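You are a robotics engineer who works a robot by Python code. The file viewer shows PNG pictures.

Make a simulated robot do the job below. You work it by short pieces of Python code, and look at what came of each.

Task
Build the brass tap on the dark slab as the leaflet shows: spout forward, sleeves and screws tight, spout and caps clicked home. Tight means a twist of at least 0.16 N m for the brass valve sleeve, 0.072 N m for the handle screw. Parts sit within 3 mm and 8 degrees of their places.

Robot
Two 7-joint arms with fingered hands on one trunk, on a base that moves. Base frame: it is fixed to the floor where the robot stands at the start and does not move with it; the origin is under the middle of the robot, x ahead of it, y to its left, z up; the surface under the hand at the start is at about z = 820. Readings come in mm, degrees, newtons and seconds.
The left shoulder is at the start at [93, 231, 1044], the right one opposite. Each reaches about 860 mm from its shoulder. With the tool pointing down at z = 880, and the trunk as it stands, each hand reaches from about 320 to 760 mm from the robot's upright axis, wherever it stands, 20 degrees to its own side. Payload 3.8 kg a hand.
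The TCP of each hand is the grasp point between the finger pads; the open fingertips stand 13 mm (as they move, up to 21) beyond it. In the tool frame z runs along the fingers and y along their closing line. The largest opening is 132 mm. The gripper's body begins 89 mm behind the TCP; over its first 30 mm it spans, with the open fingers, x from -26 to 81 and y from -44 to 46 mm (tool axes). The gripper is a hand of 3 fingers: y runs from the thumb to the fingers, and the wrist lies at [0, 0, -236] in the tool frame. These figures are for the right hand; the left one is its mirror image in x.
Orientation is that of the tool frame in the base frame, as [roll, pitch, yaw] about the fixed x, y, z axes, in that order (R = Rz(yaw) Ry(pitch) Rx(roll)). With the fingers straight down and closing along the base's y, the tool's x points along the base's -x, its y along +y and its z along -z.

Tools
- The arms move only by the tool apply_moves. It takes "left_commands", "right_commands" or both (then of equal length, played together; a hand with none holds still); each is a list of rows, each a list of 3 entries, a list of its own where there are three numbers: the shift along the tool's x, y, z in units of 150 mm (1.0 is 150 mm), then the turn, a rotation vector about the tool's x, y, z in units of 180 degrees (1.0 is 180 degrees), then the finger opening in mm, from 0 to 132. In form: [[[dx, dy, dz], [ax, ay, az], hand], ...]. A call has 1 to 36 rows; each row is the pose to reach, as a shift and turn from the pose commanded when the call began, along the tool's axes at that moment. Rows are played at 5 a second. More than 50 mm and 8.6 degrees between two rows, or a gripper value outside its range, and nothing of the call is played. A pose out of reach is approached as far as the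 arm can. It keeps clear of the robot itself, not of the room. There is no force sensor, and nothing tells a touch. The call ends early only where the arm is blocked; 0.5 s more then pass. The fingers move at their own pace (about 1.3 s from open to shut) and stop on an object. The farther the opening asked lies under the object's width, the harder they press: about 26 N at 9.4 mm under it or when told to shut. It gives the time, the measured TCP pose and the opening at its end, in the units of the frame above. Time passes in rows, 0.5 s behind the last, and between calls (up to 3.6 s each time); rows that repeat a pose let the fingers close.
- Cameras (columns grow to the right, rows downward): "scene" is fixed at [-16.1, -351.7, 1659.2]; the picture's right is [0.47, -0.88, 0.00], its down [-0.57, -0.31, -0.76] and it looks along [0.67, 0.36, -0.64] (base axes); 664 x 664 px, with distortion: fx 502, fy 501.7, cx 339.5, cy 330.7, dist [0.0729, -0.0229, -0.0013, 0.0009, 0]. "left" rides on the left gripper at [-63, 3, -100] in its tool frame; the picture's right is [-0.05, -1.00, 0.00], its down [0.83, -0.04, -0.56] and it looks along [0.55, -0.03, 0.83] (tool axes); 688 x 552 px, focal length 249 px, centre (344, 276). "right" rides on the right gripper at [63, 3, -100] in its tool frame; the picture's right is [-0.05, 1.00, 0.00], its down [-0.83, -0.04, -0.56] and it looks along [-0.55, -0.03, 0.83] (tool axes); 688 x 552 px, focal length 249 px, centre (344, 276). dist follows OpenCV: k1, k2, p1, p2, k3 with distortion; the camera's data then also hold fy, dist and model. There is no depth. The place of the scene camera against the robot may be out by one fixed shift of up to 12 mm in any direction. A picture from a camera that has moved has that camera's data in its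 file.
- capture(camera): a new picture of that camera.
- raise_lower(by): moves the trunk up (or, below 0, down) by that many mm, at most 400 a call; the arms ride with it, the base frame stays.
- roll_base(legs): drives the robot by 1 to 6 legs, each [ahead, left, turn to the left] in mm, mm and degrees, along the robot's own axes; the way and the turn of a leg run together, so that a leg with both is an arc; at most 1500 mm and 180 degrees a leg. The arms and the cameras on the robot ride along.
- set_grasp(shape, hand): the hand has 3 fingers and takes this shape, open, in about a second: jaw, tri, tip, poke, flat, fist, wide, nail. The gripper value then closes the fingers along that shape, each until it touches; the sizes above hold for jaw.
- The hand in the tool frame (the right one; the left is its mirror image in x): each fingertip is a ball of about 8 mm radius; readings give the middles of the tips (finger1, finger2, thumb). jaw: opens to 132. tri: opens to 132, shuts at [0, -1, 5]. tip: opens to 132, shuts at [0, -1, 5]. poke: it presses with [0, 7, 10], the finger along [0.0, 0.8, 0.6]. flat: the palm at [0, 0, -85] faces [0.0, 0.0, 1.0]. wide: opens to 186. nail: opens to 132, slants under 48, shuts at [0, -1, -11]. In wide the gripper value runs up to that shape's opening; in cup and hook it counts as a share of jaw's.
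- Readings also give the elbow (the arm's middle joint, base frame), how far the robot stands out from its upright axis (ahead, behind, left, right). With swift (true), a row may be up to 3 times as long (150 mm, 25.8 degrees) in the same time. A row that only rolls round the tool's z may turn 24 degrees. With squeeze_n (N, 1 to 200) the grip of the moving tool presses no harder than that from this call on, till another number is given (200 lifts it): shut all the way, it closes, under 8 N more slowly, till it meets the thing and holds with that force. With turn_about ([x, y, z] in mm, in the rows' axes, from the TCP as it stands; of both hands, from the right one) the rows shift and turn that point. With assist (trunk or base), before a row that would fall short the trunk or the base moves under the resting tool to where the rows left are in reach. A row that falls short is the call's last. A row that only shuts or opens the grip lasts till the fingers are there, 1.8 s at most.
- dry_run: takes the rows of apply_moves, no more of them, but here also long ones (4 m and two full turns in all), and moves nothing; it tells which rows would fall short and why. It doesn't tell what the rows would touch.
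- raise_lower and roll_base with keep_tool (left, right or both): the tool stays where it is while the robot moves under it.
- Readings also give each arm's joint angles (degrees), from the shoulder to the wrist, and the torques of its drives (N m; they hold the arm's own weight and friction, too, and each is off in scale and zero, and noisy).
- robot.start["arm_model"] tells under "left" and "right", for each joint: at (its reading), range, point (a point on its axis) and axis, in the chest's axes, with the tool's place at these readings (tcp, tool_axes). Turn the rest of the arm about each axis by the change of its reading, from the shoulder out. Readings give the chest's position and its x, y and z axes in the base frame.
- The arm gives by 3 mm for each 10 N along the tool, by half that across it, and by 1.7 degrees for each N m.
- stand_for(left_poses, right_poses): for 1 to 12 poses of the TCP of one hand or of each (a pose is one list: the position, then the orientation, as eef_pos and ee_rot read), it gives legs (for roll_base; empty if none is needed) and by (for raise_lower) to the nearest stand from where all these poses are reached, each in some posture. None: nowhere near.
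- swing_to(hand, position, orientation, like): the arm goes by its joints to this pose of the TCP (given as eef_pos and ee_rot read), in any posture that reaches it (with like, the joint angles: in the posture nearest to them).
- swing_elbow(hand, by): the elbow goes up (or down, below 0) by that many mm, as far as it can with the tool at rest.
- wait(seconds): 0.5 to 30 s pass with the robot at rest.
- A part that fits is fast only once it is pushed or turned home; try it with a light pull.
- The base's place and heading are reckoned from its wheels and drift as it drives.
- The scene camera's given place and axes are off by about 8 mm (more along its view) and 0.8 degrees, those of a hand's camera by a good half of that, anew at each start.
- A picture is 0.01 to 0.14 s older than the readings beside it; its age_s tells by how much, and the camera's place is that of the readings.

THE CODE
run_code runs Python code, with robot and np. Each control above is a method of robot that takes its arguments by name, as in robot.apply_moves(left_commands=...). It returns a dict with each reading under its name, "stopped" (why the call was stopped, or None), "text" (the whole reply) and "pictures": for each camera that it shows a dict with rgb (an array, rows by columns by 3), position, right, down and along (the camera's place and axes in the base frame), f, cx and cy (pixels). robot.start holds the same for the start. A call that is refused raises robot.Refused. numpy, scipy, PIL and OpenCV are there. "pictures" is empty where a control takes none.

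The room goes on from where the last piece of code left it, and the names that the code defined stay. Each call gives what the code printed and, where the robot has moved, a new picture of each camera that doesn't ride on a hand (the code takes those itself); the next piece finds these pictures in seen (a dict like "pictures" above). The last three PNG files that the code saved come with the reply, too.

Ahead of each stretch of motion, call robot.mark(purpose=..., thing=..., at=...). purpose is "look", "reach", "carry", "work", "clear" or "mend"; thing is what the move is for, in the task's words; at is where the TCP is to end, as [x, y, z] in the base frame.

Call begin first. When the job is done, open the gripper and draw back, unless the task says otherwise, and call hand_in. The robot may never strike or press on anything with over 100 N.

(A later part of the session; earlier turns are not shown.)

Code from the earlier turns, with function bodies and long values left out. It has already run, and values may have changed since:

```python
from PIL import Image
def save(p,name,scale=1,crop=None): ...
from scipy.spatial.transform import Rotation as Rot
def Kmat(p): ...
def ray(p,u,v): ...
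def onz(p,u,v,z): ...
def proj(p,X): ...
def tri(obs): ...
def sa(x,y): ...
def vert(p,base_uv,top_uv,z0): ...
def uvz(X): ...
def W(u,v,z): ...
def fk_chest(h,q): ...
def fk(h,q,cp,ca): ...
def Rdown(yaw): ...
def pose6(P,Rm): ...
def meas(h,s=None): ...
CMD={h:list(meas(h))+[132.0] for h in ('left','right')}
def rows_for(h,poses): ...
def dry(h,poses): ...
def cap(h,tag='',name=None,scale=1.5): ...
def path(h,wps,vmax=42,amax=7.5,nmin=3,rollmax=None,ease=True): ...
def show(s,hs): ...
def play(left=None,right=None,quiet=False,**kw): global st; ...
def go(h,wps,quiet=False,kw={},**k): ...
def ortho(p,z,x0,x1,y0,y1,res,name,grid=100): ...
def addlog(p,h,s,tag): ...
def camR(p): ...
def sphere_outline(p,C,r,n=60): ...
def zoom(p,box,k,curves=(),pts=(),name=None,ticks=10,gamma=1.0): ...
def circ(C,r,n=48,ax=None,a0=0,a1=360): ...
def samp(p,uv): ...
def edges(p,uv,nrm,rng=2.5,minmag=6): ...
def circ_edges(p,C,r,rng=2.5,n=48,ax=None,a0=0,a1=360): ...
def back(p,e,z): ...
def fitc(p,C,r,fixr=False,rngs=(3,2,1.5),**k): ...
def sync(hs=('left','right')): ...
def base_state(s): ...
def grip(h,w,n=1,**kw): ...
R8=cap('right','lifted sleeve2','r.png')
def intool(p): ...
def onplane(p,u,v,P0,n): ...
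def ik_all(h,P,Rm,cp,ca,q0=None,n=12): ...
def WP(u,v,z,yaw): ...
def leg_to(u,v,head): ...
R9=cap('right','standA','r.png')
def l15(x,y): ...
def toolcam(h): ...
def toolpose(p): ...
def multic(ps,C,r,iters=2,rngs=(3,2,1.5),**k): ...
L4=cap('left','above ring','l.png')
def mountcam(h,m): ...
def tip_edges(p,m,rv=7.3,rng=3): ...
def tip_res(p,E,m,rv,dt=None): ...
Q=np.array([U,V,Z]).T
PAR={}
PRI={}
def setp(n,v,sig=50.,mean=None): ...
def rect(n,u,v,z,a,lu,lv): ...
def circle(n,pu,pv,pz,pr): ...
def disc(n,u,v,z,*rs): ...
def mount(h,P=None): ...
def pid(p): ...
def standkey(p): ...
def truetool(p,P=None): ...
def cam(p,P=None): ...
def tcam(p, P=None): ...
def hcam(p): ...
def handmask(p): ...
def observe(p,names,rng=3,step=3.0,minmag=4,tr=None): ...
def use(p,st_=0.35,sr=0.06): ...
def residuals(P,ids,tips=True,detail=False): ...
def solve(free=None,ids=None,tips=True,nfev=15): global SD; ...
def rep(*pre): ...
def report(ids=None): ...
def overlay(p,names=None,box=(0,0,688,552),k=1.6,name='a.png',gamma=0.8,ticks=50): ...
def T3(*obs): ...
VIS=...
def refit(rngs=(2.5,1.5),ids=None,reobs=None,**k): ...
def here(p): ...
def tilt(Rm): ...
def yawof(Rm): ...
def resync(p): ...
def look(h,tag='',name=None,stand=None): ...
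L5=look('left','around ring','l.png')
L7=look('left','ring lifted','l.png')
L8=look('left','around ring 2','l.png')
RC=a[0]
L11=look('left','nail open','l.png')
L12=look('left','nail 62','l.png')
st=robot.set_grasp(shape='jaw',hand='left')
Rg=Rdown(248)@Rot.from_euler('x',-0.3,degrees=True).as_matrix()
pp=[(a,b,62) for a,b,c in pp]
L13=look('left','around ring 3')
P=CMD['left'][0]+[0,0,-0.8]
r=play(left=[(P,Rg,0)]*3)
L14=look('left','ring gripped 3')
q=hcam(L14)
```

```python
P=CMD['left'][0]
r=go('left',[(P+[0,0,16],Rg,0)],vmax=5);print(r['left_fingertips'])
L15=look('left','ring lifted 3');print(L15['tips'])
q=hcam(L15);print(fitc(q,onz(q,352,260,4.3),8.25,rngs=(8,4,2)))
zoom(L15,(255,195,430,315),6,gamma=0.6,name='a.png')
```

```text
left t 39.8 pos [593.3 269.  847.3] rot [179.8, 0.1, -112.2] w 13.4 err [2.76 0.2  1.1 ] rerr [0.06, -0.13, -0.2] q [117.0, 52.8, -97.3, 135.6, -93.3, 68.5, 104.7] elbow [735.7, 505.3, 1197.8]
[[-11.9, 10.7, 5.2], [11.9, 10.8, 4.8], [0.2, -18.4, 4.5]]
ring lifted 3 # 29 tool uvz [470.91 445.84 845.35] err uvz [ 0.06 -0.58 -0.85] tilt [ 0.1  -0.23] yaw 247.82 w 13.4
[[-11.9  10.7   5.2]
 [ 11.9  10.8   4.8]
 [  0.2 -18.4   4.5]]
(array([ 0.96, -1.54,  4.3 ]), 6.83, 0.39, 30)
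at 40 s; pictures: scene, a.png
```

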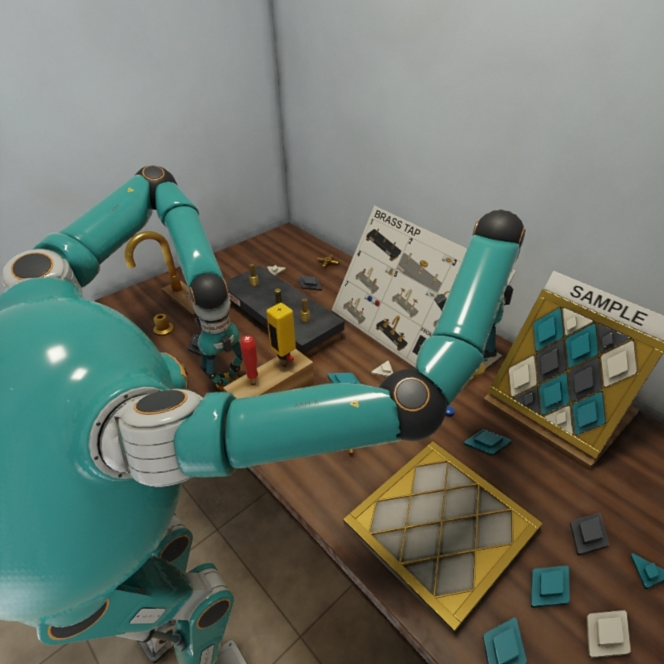

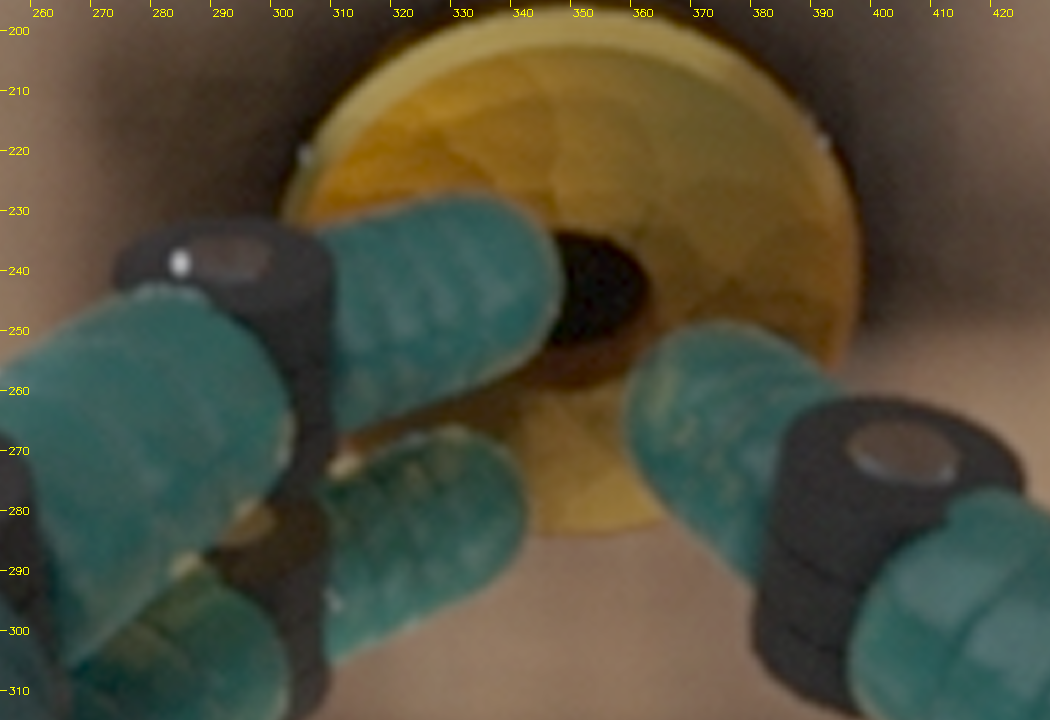

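```python
def radial(c,C,zs,r0,r1,a0,a1):
    rs=np.arange(r0,r1,0.1);pr=np.array([samp(c,proj(c,circ([C[0],C[1],zs],r_,15,None,a0,a1))).mean(0) for r_ in rs])
    from scipy.ndimage import gaussian_filter1d
    from scipy.signal import find_peaks
    g=np.linalg.norm(gaussian_filter1d(pr,1.5,axis=0,order=1),axis=1);k,_=find_peaks(g,prominence=0.3)
    return [(round(rs[i],1),round(g[i],1)) for i in k]
for p,uv in ((L4,(343,241)),(L7,(361.5,232.7)),(L11,(358,235)),(L12,(346,249)),(L5,(341,264)),(L8,(344,263))):
    c=tcam(p);a=fitc(c,onz(c,*uv,830),8.27,rngs=(4,2));print(pid(p),'tool z',round(here(p)[0][2],1),a[0],a[1])
    for nm,ang in (('near',87),('far',267),('left',177),('right',357)): print('   ',nm,radial(c,a[0],830,21,35,ang-8,ang+8))
```

```text
16 tool z 879.6 [457.31 449.39 830.  ] 8.13
    near [(24.8, 3.7), (27.8, 9.7)]
    far [(25.2, 5.5)]
    left [(25.0, 10.1), (26.5, 3.8)]
    right [(25.0, 8.6), (26.5, 3.0)]
19 tool z 872.5 [466.27 448.17 830.  ] 8.22
    near [(24.7, 4.5), (27.6, 9.0), (31.5, 0.6)]
    far [(24.9, 4.6)]
    left [(22.0, 0.5), (25.1, 3.1), (26.9, 3.5), (28.3, 1.9)]
    right [(25.0, 4.1)]
24 tool z 863.3 [472.87 447.73 830.  ] 8.28
    near [(24.9, 6.3), (27.8, 10.2), (33.2, 0.7)]
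    far [(21.4, 0.4), (25.1, 4.4)]
    left [(25.1, 4.9), (26.8, 1.7), (29.8, 0.5), (32.2, 0.5)]
    right [(25.1, 4.4), (32.4, 0.5)]
26 tool z 849.8 [474.61 447.9  830.  ] 8.25
    near [(24.8, 6.3), (27.8, 11.0)]
    far [(24.9, 2.7), (29.8, 0.4)]
    left [(25.1, 3.6), (26.8, 1.9)]
    right [(25.0, 4.1), (31.4, 0.6)]
17 tool z 834.8 [457.27 449.5  830.  ] 8.29
    near [(24.9, 7.9), (28.0, 12.9), (34.0, 0.5)]
    far [(25.0, 2.2)]
    left [(25.0, 4.9), (26.9, 1.3), (29.2, 0.9)]
    right [(25.1, 4.4), (26.3, 1.8), (34.4, 0.5)]
20 tool z 832.5 [468.11 448.5  830.  ] 8.24
    near [(24.8, 8.0), (27.7, 12.2)]
    far [(25.3, 1.7)]
    left [(24.9, 5.8)]
    right [(24.9, 4.4), (34.5, 0.7)]
at 40 s; pictures: none, as the robot has not moved
```

```python
robot.mark(purpose='mend',thing='brass ring (flange) for the spout',at=[float(x) for x in W(RC[0],RC[1],831)])
r=grip('left',59)
L16=look('left','open over ring');print(L16['tips'])
c=tcam(L16);a=fitc(c,onz(c,350,246,830),8.27,rngs=(5,3,2));print(a);RC=a[0]
```

```text
left t 41.0 pos [593.2 269.1 847.2] rot [179.7, 0.1, -112.2] w 57.9 err [2.66 0.3  1.  ] rerr [0.09, -0.04, -0.2] q [117.0, 52.8, -97.3, 135.6, -93.3, 68.5, 104.6] elbow [735.7, 505.3, 1197.8]
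open over ring # 30 tool uvz [470.99 445.87 845.25] err uvz [ 0.13 -0.55 -0.95] tilt [ 0.11 -0.23] yaw 247.82 w 57.9
[[-12.   36.7   4.8]
 [ 11.9  36.7   4.2]
 [ -0.2 -38.    3.7]]
(array([473.32, 449.79, 830.  ]), 8.23, 0.03, 48)
at 41 s; pictures: scene
```

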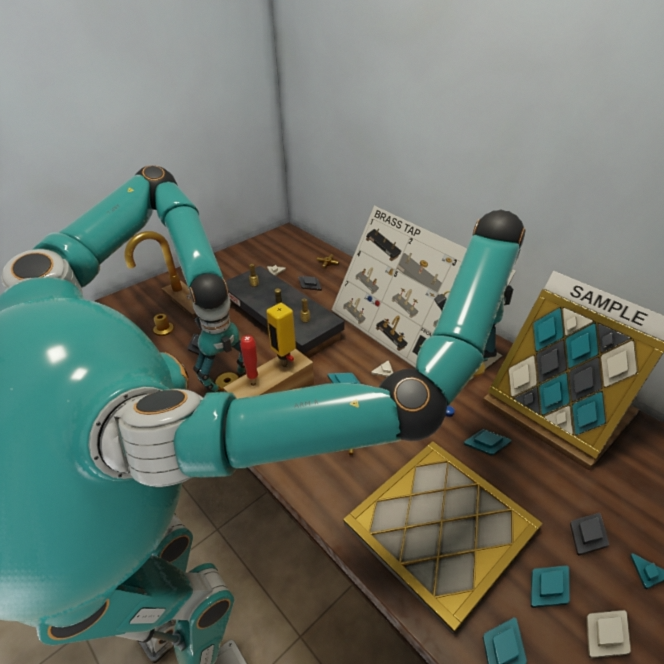

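```python
Rg=Rdown(248)@Rot.from_euler('x',-1.0,degrees=True).as_matrix()
P=W(RC[0]-1.5,RC[1]+0.3,826.8)
r=go('left',[(P+[0,0,13],Rg,59),(P,Rg,59)],vmax=4)
L17=look('left','around ring 4');print(L17['tips'])
def tipsw(p):
    T,Rm=truetool(p);return (T+p['tips']@Rm.T)@Q
c=tcam(L17);a=fitc(c,onz(c,345,263,830),8.27,rngs=(6,3,2));print(a,tipsw(L17),np.linalg.norm(tipsw(L17)[:,:2]-a[0][:2],axis=1))
zoom(L17,(255,195,430,315),6,gamma=0.6,name='a.png')
```

```text
left t 42.7 pos [594.9 270.9 833.7] rot [179.4, 0.1, -112.0] w 58.6 err [ 2.25 -1.06  6.9 ] rerr [-0.06, -0.41, -0.0] q [115.0, 52.6, -99.1, 134.5, -95.4, 67.1, 103.7] elbow [735.5, 504.8, 1188.2]
around ring 4 # 31 tool uvz [473.87 448.89 832.87] err uvz [ 2.06 -1.2   6.07] tilt [ 0.61 -0.13] yaw 247.81 w 58.6
[[-12.   36.7   4.8]
 [ 11.9  36.7   4.2]
 [ -0.2 -38.    3.7]]
(array([474.64, 448.83, 830.  ]), 8.28, 0.03, 48) [[437.85 462.93 828.49]
 [436.53 439.06 829.05]
 [511.78 446.99 828.77]] [39.4  39.34 37.19]
at 43 s; pictures: scene, a.png
```

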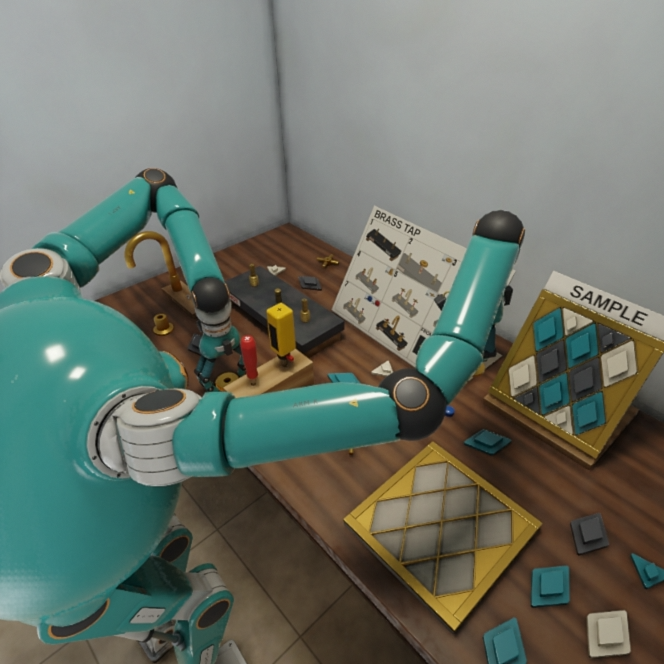

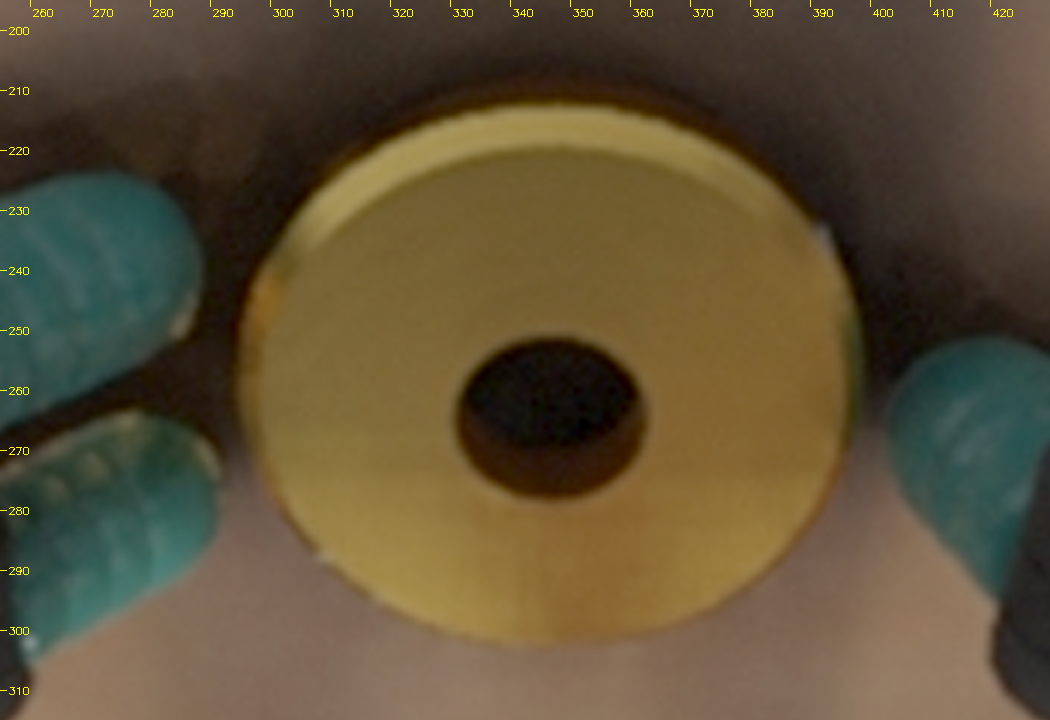

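```python
P=CMD['left'][0]+[0,0,3.2]
r=play(left=[(P,Rg,59),(P,Rg,47),(P,Rg,47),(P,Rg,47)])
L18=look('left','ring gripped 4');print(L18['tips'],st['left_joint torques'])
c=tcam(L18);a=fitc(c,onz(c,347,264,830),8.27,rngs=(8,4,2));print(a,tipsw(L18),np.linalg.norm(tipsw(L18)[:,:2]-a[0][:2],axis=1))
zoom(L18,(255,195,430,315),6,gamma=0.6,name='a.png')
```

```text
left t 44.0 pos [595.5 269.7 832.9] rot [179.5, 0.2, -112.3] w 47.6 err [ 2.85 -2.26  2.9 ] rerr [-0.0, -0.54, -0.3] q [115.1, 52.5, -99.0, 134.5, -95.4, 67.2, 103.8] elbow [735.5, 504.8, 1188.2]
ring gripped 4 # 32 tool uvz [473.89 449.04 833.58] err uvz [ 2.07 -1.05  3.58] tilt [ 0.54 -0.12] yaw 247.86 w 47.6
[[-12.1  31.6   5.1]
 [ 11.8  31.3   5.1]
 [  0.2 -30.1   3.3]] [7.57, 1.57, 2.95, 0.58, 0.17, -0.03, 0.05]
(array([473.24, 449.23, 830.  ]), 8.32, 0.02, 48) [[442.95 462.86 828.8 ]
 [441.94 438.98 828.76]
 [503.9  447.2  829.99]] [33.21 32.93 30.73]
at 44 s; pictures: scene, a.png
```

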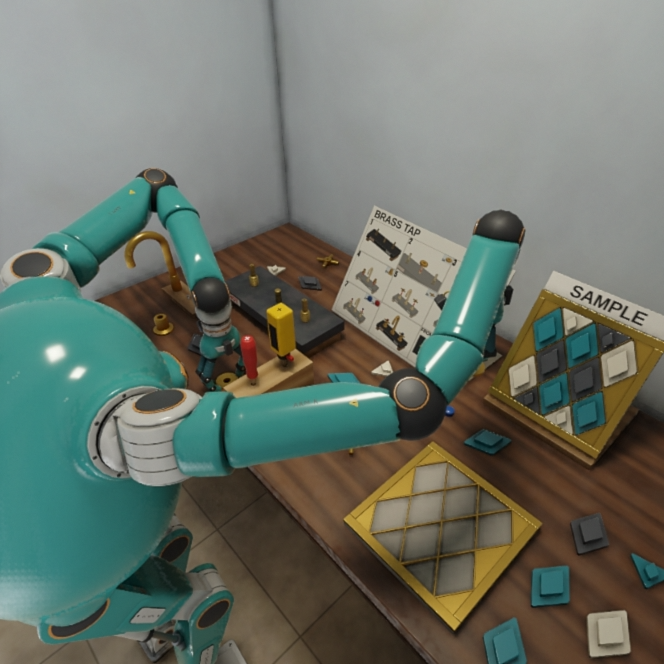

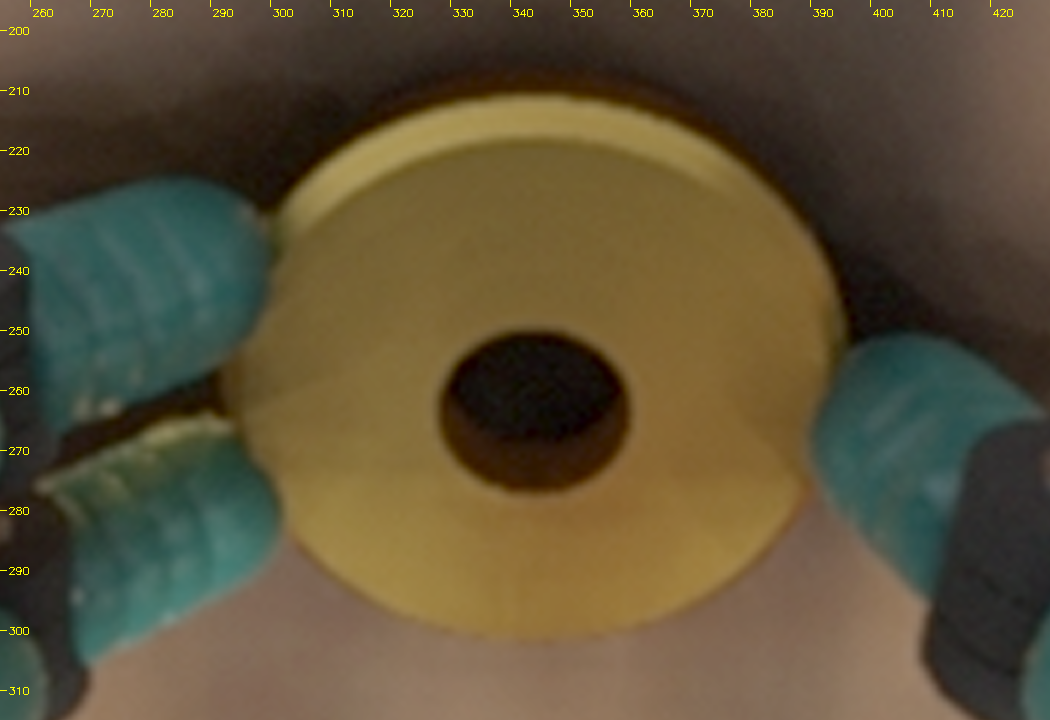

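```python
P=CMD['left'][0]
r=go('left',[(P+[0,0,9],Rg,47)],vmax=4)
L19=look('left','ring lifted 4');print(L19['tips'])
for p in (L18,L19):
    q=hcam(p);print(fitc(q,onz(q,344,261,3.6),8.25,rngs=(8,4,2)))
c=tcam(L19);a=fitc(c,onz(c,344,260,830),8.27,rngs=(8,4,2));print(a,tipsw(L19),np.linalg.norm(tipsw(L19)[:,:2]-a[0][:2],axis=1))
zoom(L19,(255,195,430,315),6,gamma=0.6,name='a.png')
```

```text
left t 45.1 pos [594.7 270.5 840.2] rot [179.2, 0.2, -112.1] w 41.3 err [ 2.05 -1.46  1.2 ] rerr [0.11, -0.26, -0.1] q [115.7, 52.8, -98.4, 134.7, -94.0, 67.7, 103.6] elbow [736.9, 508.0, 1192.1]
ring lifted 4 # 33 tool uvz [472.65 448.69 839.34] err uvz [ 0.83 -1.4   0.34] tilt [ 0.81 -0.25] yaw 247.84 w 41.3
[[-12.3  29.6   5.9]
 [ 12.   27.9   4.8]
 [  0.6 -29.3   4.3]]
(array([-0.14,  0.62,  3.6 ]), 8.33, 0.02, 48)
(array([-5.75,  0.46,  3.6 ]), 7.9, 0.03, 48)
(array([472.38, 451.32, 830.  ]), 8.3, 0.03, 48) [[443.69 462.62 833.91]
 [444.07 438.26 834.9 ]
 [501.81 446.5  834.62]] [30.84 31.18 29.82]
at 45 s; pictures: scene, a.png
```

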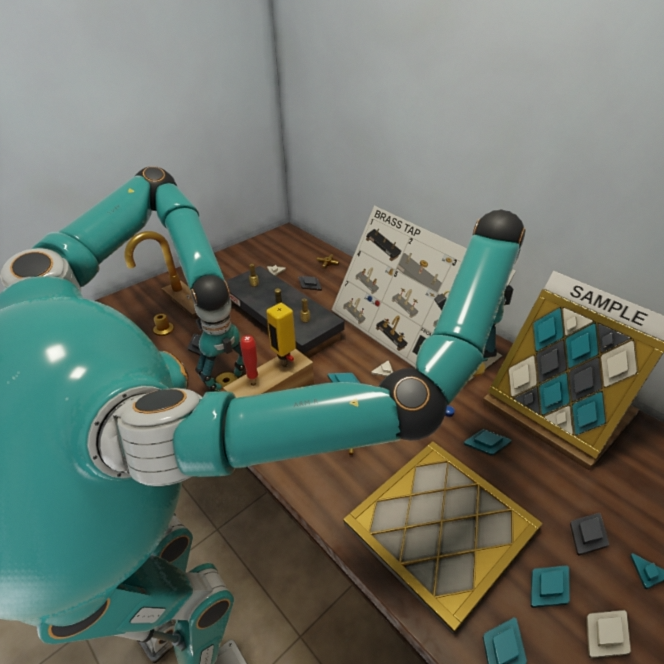

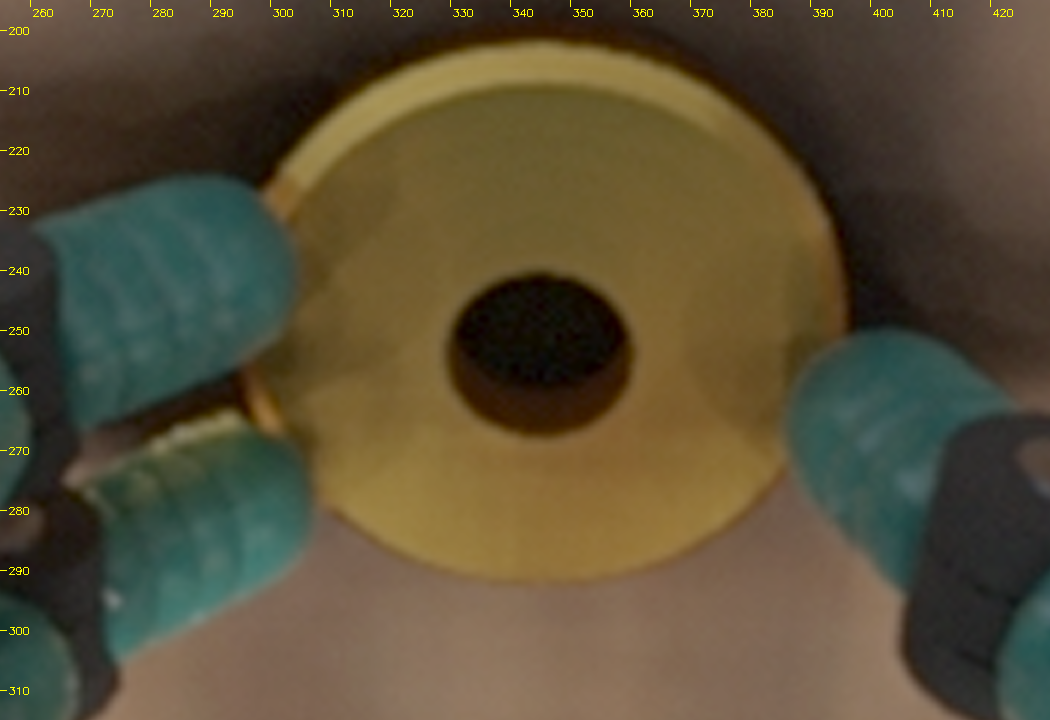

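```python
P=CMD['left'][0]
r=go('left',[(P+[0,0,8],Rdown(248),60)],vmax=5,quiet=True)
st=robot.set_grasp(shape='nail',hand='left');CMD['left'][2]=132
r=grip('left',58);print(r['left_fingertips'])
L20=look('left','nail 58','l.png');print(robot.dry_run(left_commands=[[[0,0,0],[0,0,0],58]])['text'])
zoom(L20,(200,195,490,335),4,[sphere_outline(hcam(L20),t,7.8) for t in L20['tips']],gamma=0.6,name='a.png')
p=cap('right','check sleeve');p['stand']='SA'
for p_ in (R8,R9,p):
    q=hcam(p_);a=fitc(q,onz(q,350,284,-6),7.7,rngs=(8,4,2,1.5));print(a,fitc(q,a[0],14.1),fitc(q,a[0]+[1.4,-1,36.7],25))
```

```text
left t 49.2 pos [595.1 271.  847.7] rot [179.8, 0.2, -112.3] w 58.0 err [ 2.45 -0.96  0.7 ] rerr [0.26, 0.11, -0.3] q [116.6, 53.3, -97.7, 135.6, -93.5, 68.2, 104.0] elbow [733.3, 508.4, 1195.7]
[[-11.6, 34.3, -3.9], [11.4, 33.7, -4.8], [0.2, -35.5, -4.3]]
nail 58 # 34 tool uvz [473.65 448.76 847.6 ] err uvz [ 1.83 -1.33  0.6 ] tilt [ 0.03 -0.18] yaw 247.86 w 58.0
every row is in reach
left fingertips at the last pose, as now bent (base frame): [[568.0, 295.0, 852.0], [558.0, 272.0, 853.0], [627.0, 258.0, 852.0]]
(array([-3.47,  1.5 , -6.  ]), 7.52, 0.08, 48) (array([-3.47,  1.49, -6.  ]), 13.72, 0.18, 47) (array([-2.59,  0.43, 30.7 ]), 25.0, 0.14, 35)
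(array([-3.69,  1.46, -6.  ]), 7.53, 0.07, 48) (array([-3.68,  1.48, -6.  ]), 13.74, 0.16, 47) (array([-2.36,  0.33, 30.7 ]), 24.68, 0.14, 26)
(array([-3.58,  0.58, -6.  ]), 7.63, 0.03, 48) (array([-3.62,  0.58, -6.  ]), 13.9, 0.06, 46) (array([-2.74,  0.13, 30.7 ]), 24.45, 0.15, 28)
at 49 s; pictures: scene, l.png, a.png
```

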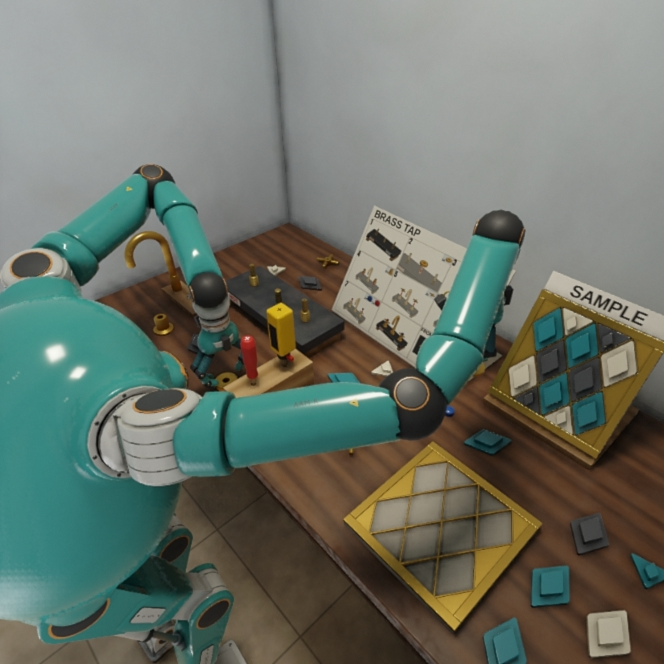

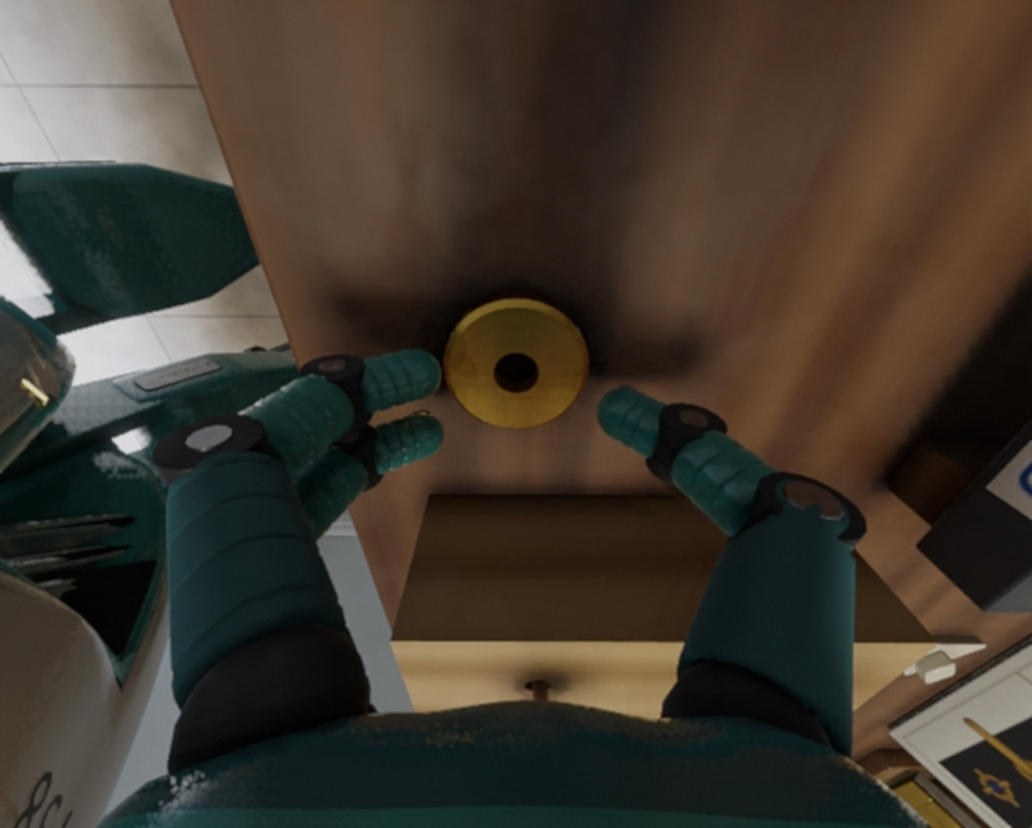

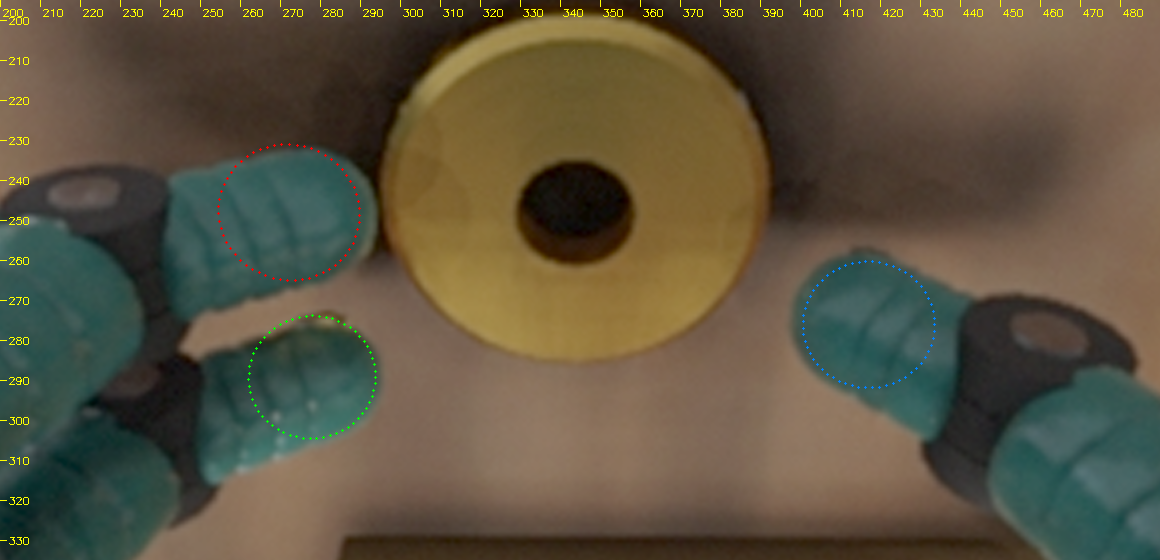

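```python
c=tcam(L20);a=fitc(c,onz(c,344,248,830),8.27,rngs=(5,3,2));print(a);RC=a[0]
Rg=Rdown(248)
P=W(RC[0]-2.0,RC[1]+1.2,821.5)
r=go('left',[(P+[0,0,14],Rg,61.5),(P,Rg,61.5)],vmax=5)
L21=look('left','nail around ring');print(L21['tips'])
c=tcam(L21);a=fitc(c,onz(c,344,274,830),8.27,rngs=(8,4,2));print(a,tipsw(L21),np.linalg.norm(tipsw(L21)[:,:2]-a[0][:2],axis=1))
zoom(L21,(255,205,430,325),6,gamma=0.6,name='a.png')
```

```text
(array([472.89, 450.61, 830.  ]), 8.32, 0.04, 48)
left t 50.6 pos [595.  273.3 827.3] rot [179.9, 0.2, -112.3] w 60.8 err [ 2.67 -0.59  5.8 ] rerr [0.22, 0.02, -0.3] q [113.7, 52.5, -99.3, 135.2, -97.7, 67.6, 105.0] elbow [735.6, 508.4, 1182.4]
nail around ring # 36 tool uvz [471.36 452.92 826.34] err uvz [0.47 1.1  4.84] tilt [ 0.03 -0.24] yaw 247.92 w 60.8
[[-12.8  39.1  -1.6]
 [ 12.   39.7  -1.8]
 [ -0.7 -39.7  -4.2]]
(array([472.03, 452.24, 830.  ]), 8.3, 0.03, 48) [[433.   467.79 828.02]
 [431.07 443.06 828.12]
 [511.04 451.47 830.51]] [42.02 41.98 39.01]
at 51 s; pictures: scene, a.png
```

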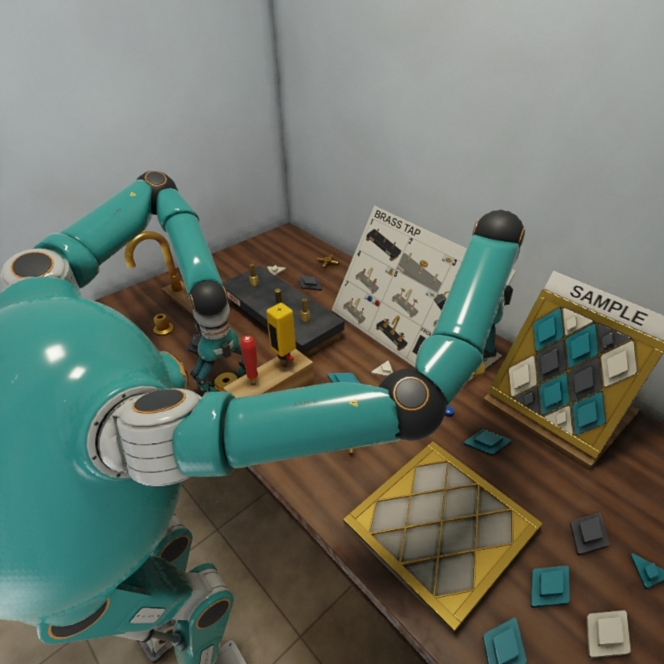

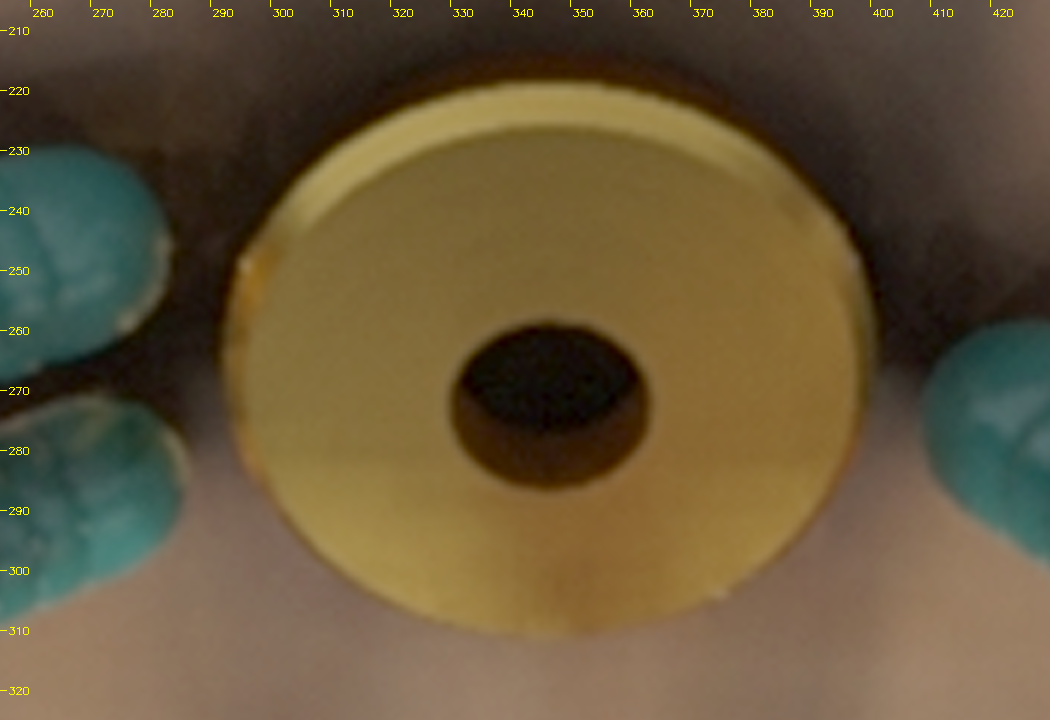

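```python
P=CMD['left'][0]
r=play(left=[(P,Rg,0)]*4,squeeze_n=14)
L22=look('left','nail gripped');print(L22['tips'])
c=tcam(L22);a=fitc(c,onz(c,346,273,830),8.27,rngs=(8,4,2));print(a,tipsw(L22),np.linalg.norm(tipsw(L22)[:,:2]-a[0][:2],axis=1))
zoom(L22,(255,205,430,325),6,gamma=0.6,name='a.png')
```

```text
left t 51.9 pos [595.  273.5 823.9] rot [180.0, 0.2, -112.3] w 45.4 err [ 2.67 -0.39  2.4 ] rerr [0.19, -0.08, -0.3] q [113.4, 52.2, -99.6, 135.1, -98.5, 67.5, 105.3] elbow [735.6, 507.4, 1176.3]
nail gripped # 37 tool uvz [472.35 452.07 823.3 ] err uvz [1.46 0.25 1.8 ] tilt [-0.06 -0.19] yaw 247.86 w 45.4
[[-12.   29.4 -11.3]
 [ 11.8  29.5 -11.1]
 [  0.  -33.1 -10.1]]
(array([473.72, 451.2 , 830.  ]), 8.37, 0.02, 48) [[443.64 465.62 834.61]
 [442.23 441.87 834.33]
 [505.39 450.22 833.43]] [33.37 32.84 31.68]
at 52 s; pictures: scene, a.png
```

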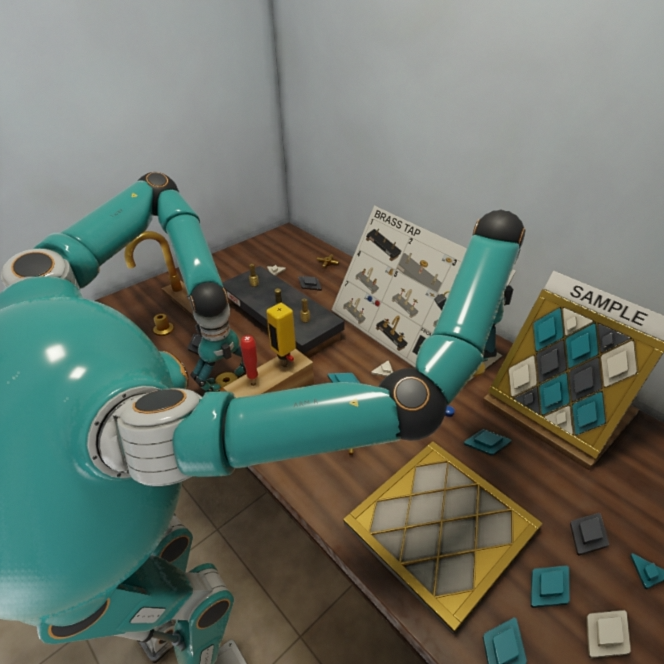

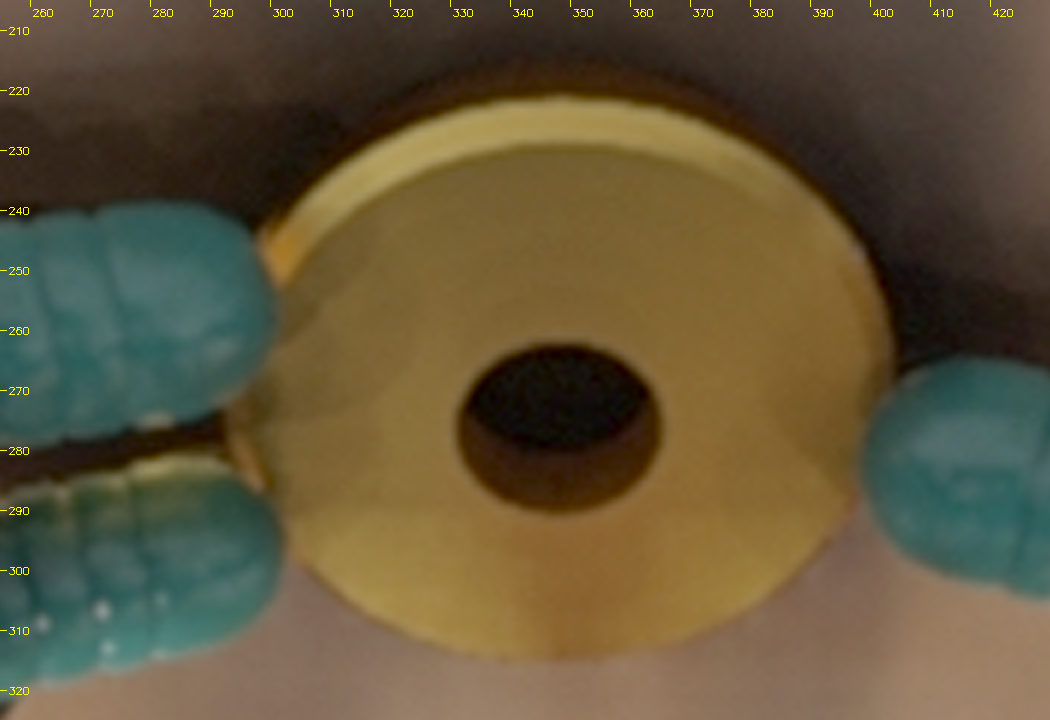

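```python
print(robot.dry_run(left_commands=[[[0,0,0],[0,0,0],0]])['text'],tipsw(L22)@Q.T)
P=CMD['left'][0]
r=go('left',[(P+[0,0,10],Rg,0)],vmax=5)
L23=look('left','nail lifted');print(L23['tips'])
for p in (L22,L23):
    q=hcam(p);print(fitc(q,onz(q,348,274,-6.7),8.25,rngs=(8,4,2)))
c=tcam(L23);a=fitc(c,onz(c,348,268,830),8.27,rngs=(8,4,2));print(a,tipsw(L23),np.linalg.norm(tipsw(L23)[:,:2]-a[0][:2],axis=1))
zoom(L23,(255,205,430,325),6,gamma=0.6,name='a.png')
```

```text
every row is in reach
left fingertips at the last pose, as now bent (base frame): [[572.0, 295.0, 833.0], [563.0, 273.0, 833.0], [625.0, 260.0, 832.0]] [[571.06 295.82 834.61]
 [562.   273.82 834.33]
 [624.43 261.16 833.43]]
left t 53.0 pos [594.8 274.1 832.4] rot [179.8, 0.2, -112.3] w 44.5 err [2.47 0.21 0.9 ] rerr [0.26, 0.11, -0.3] q [115.8, 52.9, -99.4, 135.7, -96.1, 67.2, 104.9] elbow [735.5, 510.4, 1187.4]
nail lifted # 38 tool uvz [471.55 452.18 831.72] err uvz [0.66 0.37 0.22] tilt [ 0.12 -0.16] yaw 247.85 w 44.5
[[-11.6  28.5 -10.4]
 [ 12.   28.3 -10.9]
 [  0.8 -34.2 -10.5]]
(array([ 0.78, -1.43, -6.7 ]), 8.38, 0.02, 48)
(array([ 0.44, -2.34, -6.7 ]), 8.37, 0.06, 43)
(array([474.09, 445.96, 830.  ]), 9.07, 0.07, 44) [[443.75 465.3  842.22]
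 [442.66 441.72 842.65]
 [505.68 449.48 842.15]] [35.98 31.72 31.78]
at 53 s; pictures: scene, a.png
```

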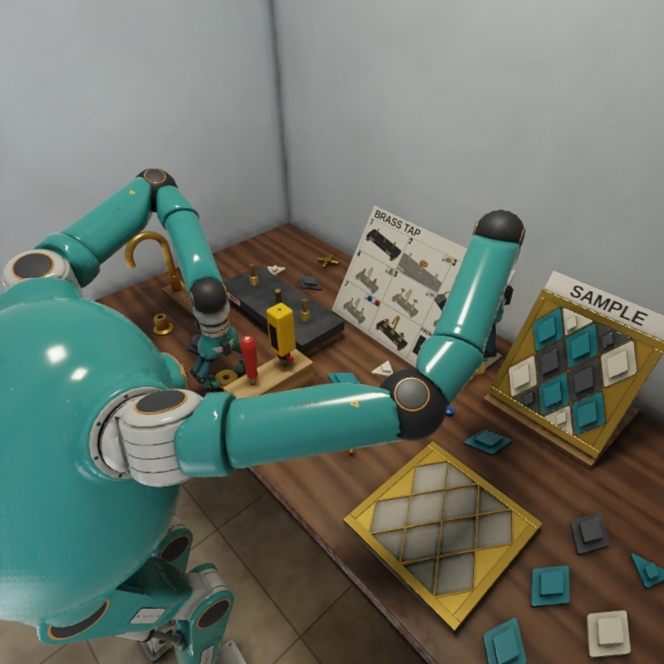

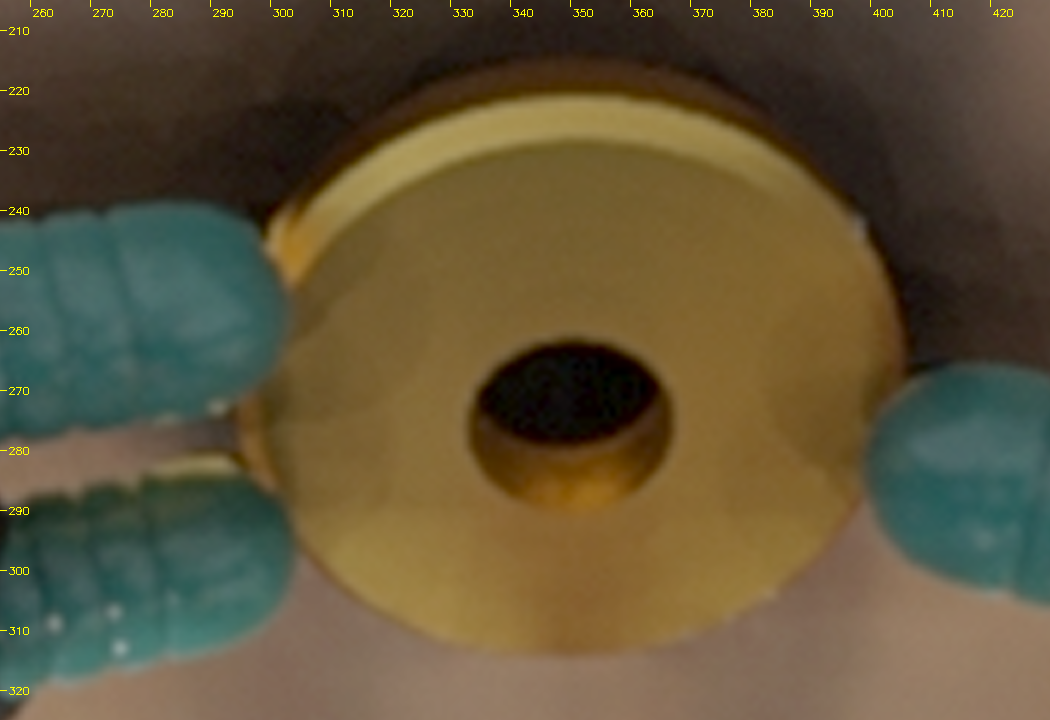

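```python
robot.mark(purpose='carry',thing='brass ring (flange) for the spout',at=[float(x) for x in W(713.3,558.4,886)])
r=go('left',[(W(490,460,890),Rg,0),(W(600,505,945),Rg,0),(W(685,528,950),Rg,0)],vmax=28)
L24=look('left','ring near post');print(L24['tips'])
q=hcam(L24);print(fitc(q,onz(q,350,275,-6.7),8.25,rngs=(8,4,2)))
overlay(L24,['slab.F','slab.L','slab.R','slab.B','mid.0','cold.0'],name='l.png')
```

```text
left t 55.9 pos [822.  276.1 949.6] rot [179.6, 0.2, -112.2] w 44.0 err [ 2.42 -0.12 -0.4 ] rerr [0.34, 0.3, -0.2] q [122.4, 62.5, -93.6, 95.0, -72.4, 80.9, 53.3] elbow [721.9, 551.1, 1224.4]
ring near post # 39 tool uvz [686.41 526.84 947.65] err uvz [ 1.41 -1.16 -2.35] tilt [ 0.22 -0.14] yaw 247.8 w 44.0
[[-11.6  28.5 -10.4]
 [ 11.6  28.1  -9.3]
 [  0.3 -33.3 -10.7]]
(array([-0.03, -2.3 , -6.7 ]), 8.47, 0.05, 47)
at 56 s; pictures: scene, l.png
```

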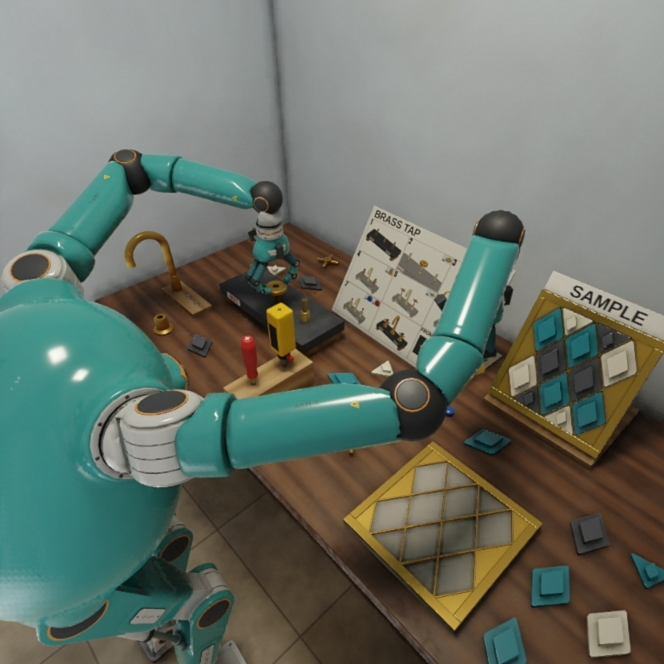

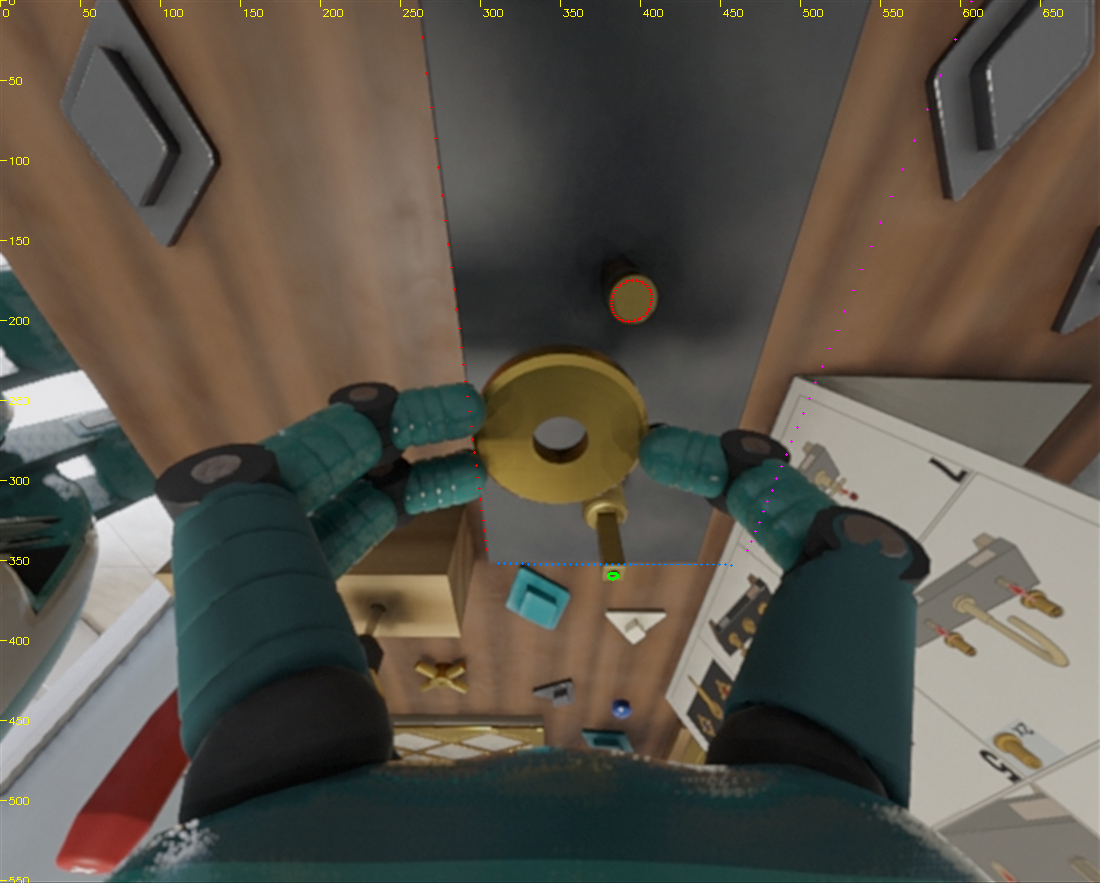

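```python
F=PAR['slab_u']-PAR['slab_lu']/2
c=tcam(L24);print(onz(c,530,50,879),onz(c,470,250,879))
PAR['slab_lu']=136;PAR['slab_u']=F+68;PRI['slab_lu']=(136,50)
use(L24);VIS[pid(L24)]=['slab.F','slab.B','slab.R','mid.0','cold.0']
refit((4,2,1.5),reobs=[pid(L24)])
rep('m_left','slab_','mid_','cold_',f'n{pid(L24)}_');report([pid(L24)])
c=tcam(L24);M=np.array([PAR['mid_u'],PAR['mid_v'],PAR['mid_z']])
Image.fromarray(np.hstack([zoom(c,(365,150,425,215),9,[proj(c,circ(M,6.7)),proj(c,circ(M-[0,0,1.5],8)),proj(c,circ([M[0],M[1],879],8))],gamma=0.6),zoom(c,(355,305,415,370),9,gamma=0.6)])).save('a.png')
def held_circle(p,uv,r,z0,**k):
    """centre of a level circle of known radius, in the tool frame"""
    q=hcam(p);z=z0
    for i in range(3):
        a=fitc(q,onz(q,*uv,z),r,**k);o=q['position'];C=o+(a[0]-o)*r/a[1];z=C[2];uv=proj(q,C)[0]
    return C,a[2:]
for p in (L22,L23,L24): print(held_circle(p,(350,275),25.0,-6.7,rngs=(2.5,1.5)),held_circle(p,(350,275),8.3,-6.7))
```

```text
[783.97 619.06 879.  ] [785.02 500.65 879.  ]
(221.6, 1666, 1) 3.2 s
m_left {'0': '-3.96±0.25', '1': '1.29±0.19', '2': '-6.10±0.44', '3': '0.07±0.05', '4': '0.18±0.05', '5': '-0.10±0.08'}
slab_ {'u': '713.91±0.29', 'v': '557.99±0.36', 'z': '878.66±0.54', 'a': '-0.32±0.09', 'lu': '138.43±0.25', 'lv': '358.23±0.44'}
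mid_ {'u': '712.39±0.29', 'v': '559.06±0.34', 'z': '917.40±0.62', 'r0': '6.81±0.06'}
cold_ {'u': '712.82±0.32', 'v': '448.65±0.45', 'z': '941.66±0.58', 'r0': '2.03±0.05'}
n39_ {'0': '-0.17±0.23', '1': '-0.31±0.27', '2': '0.30±0.25', '3': '-0.01±0.05', '4': '-0.02±0.06', '5': '-0.01±0.05'}
39:slab.F 0.01/0.14(32); 39:slab.B -0.01/0.08(33); 39:slab.R 0.01/0.15(34); 39:mid.0 0.10/0.19(13); 39:cold.0 -0.02/0.12(16)
(array([ 0.87, -1.36, -6.66]), (0.09, 38)) (array([ 0.33, -1.35, -7.42]), (0.02, 48))
(array([ 0.94, -2.18, -6.02]), (0.15, 39)) (array([ 0.07, -2.26, -7.3 ]), (0.06, 43))
(array([ 0.72, -2.23, -6.22]), (0.18, 44)) (array([-1.18, -2.14, -8.47]), (0.05, 46))
at 56 s; pictures: a.png
```

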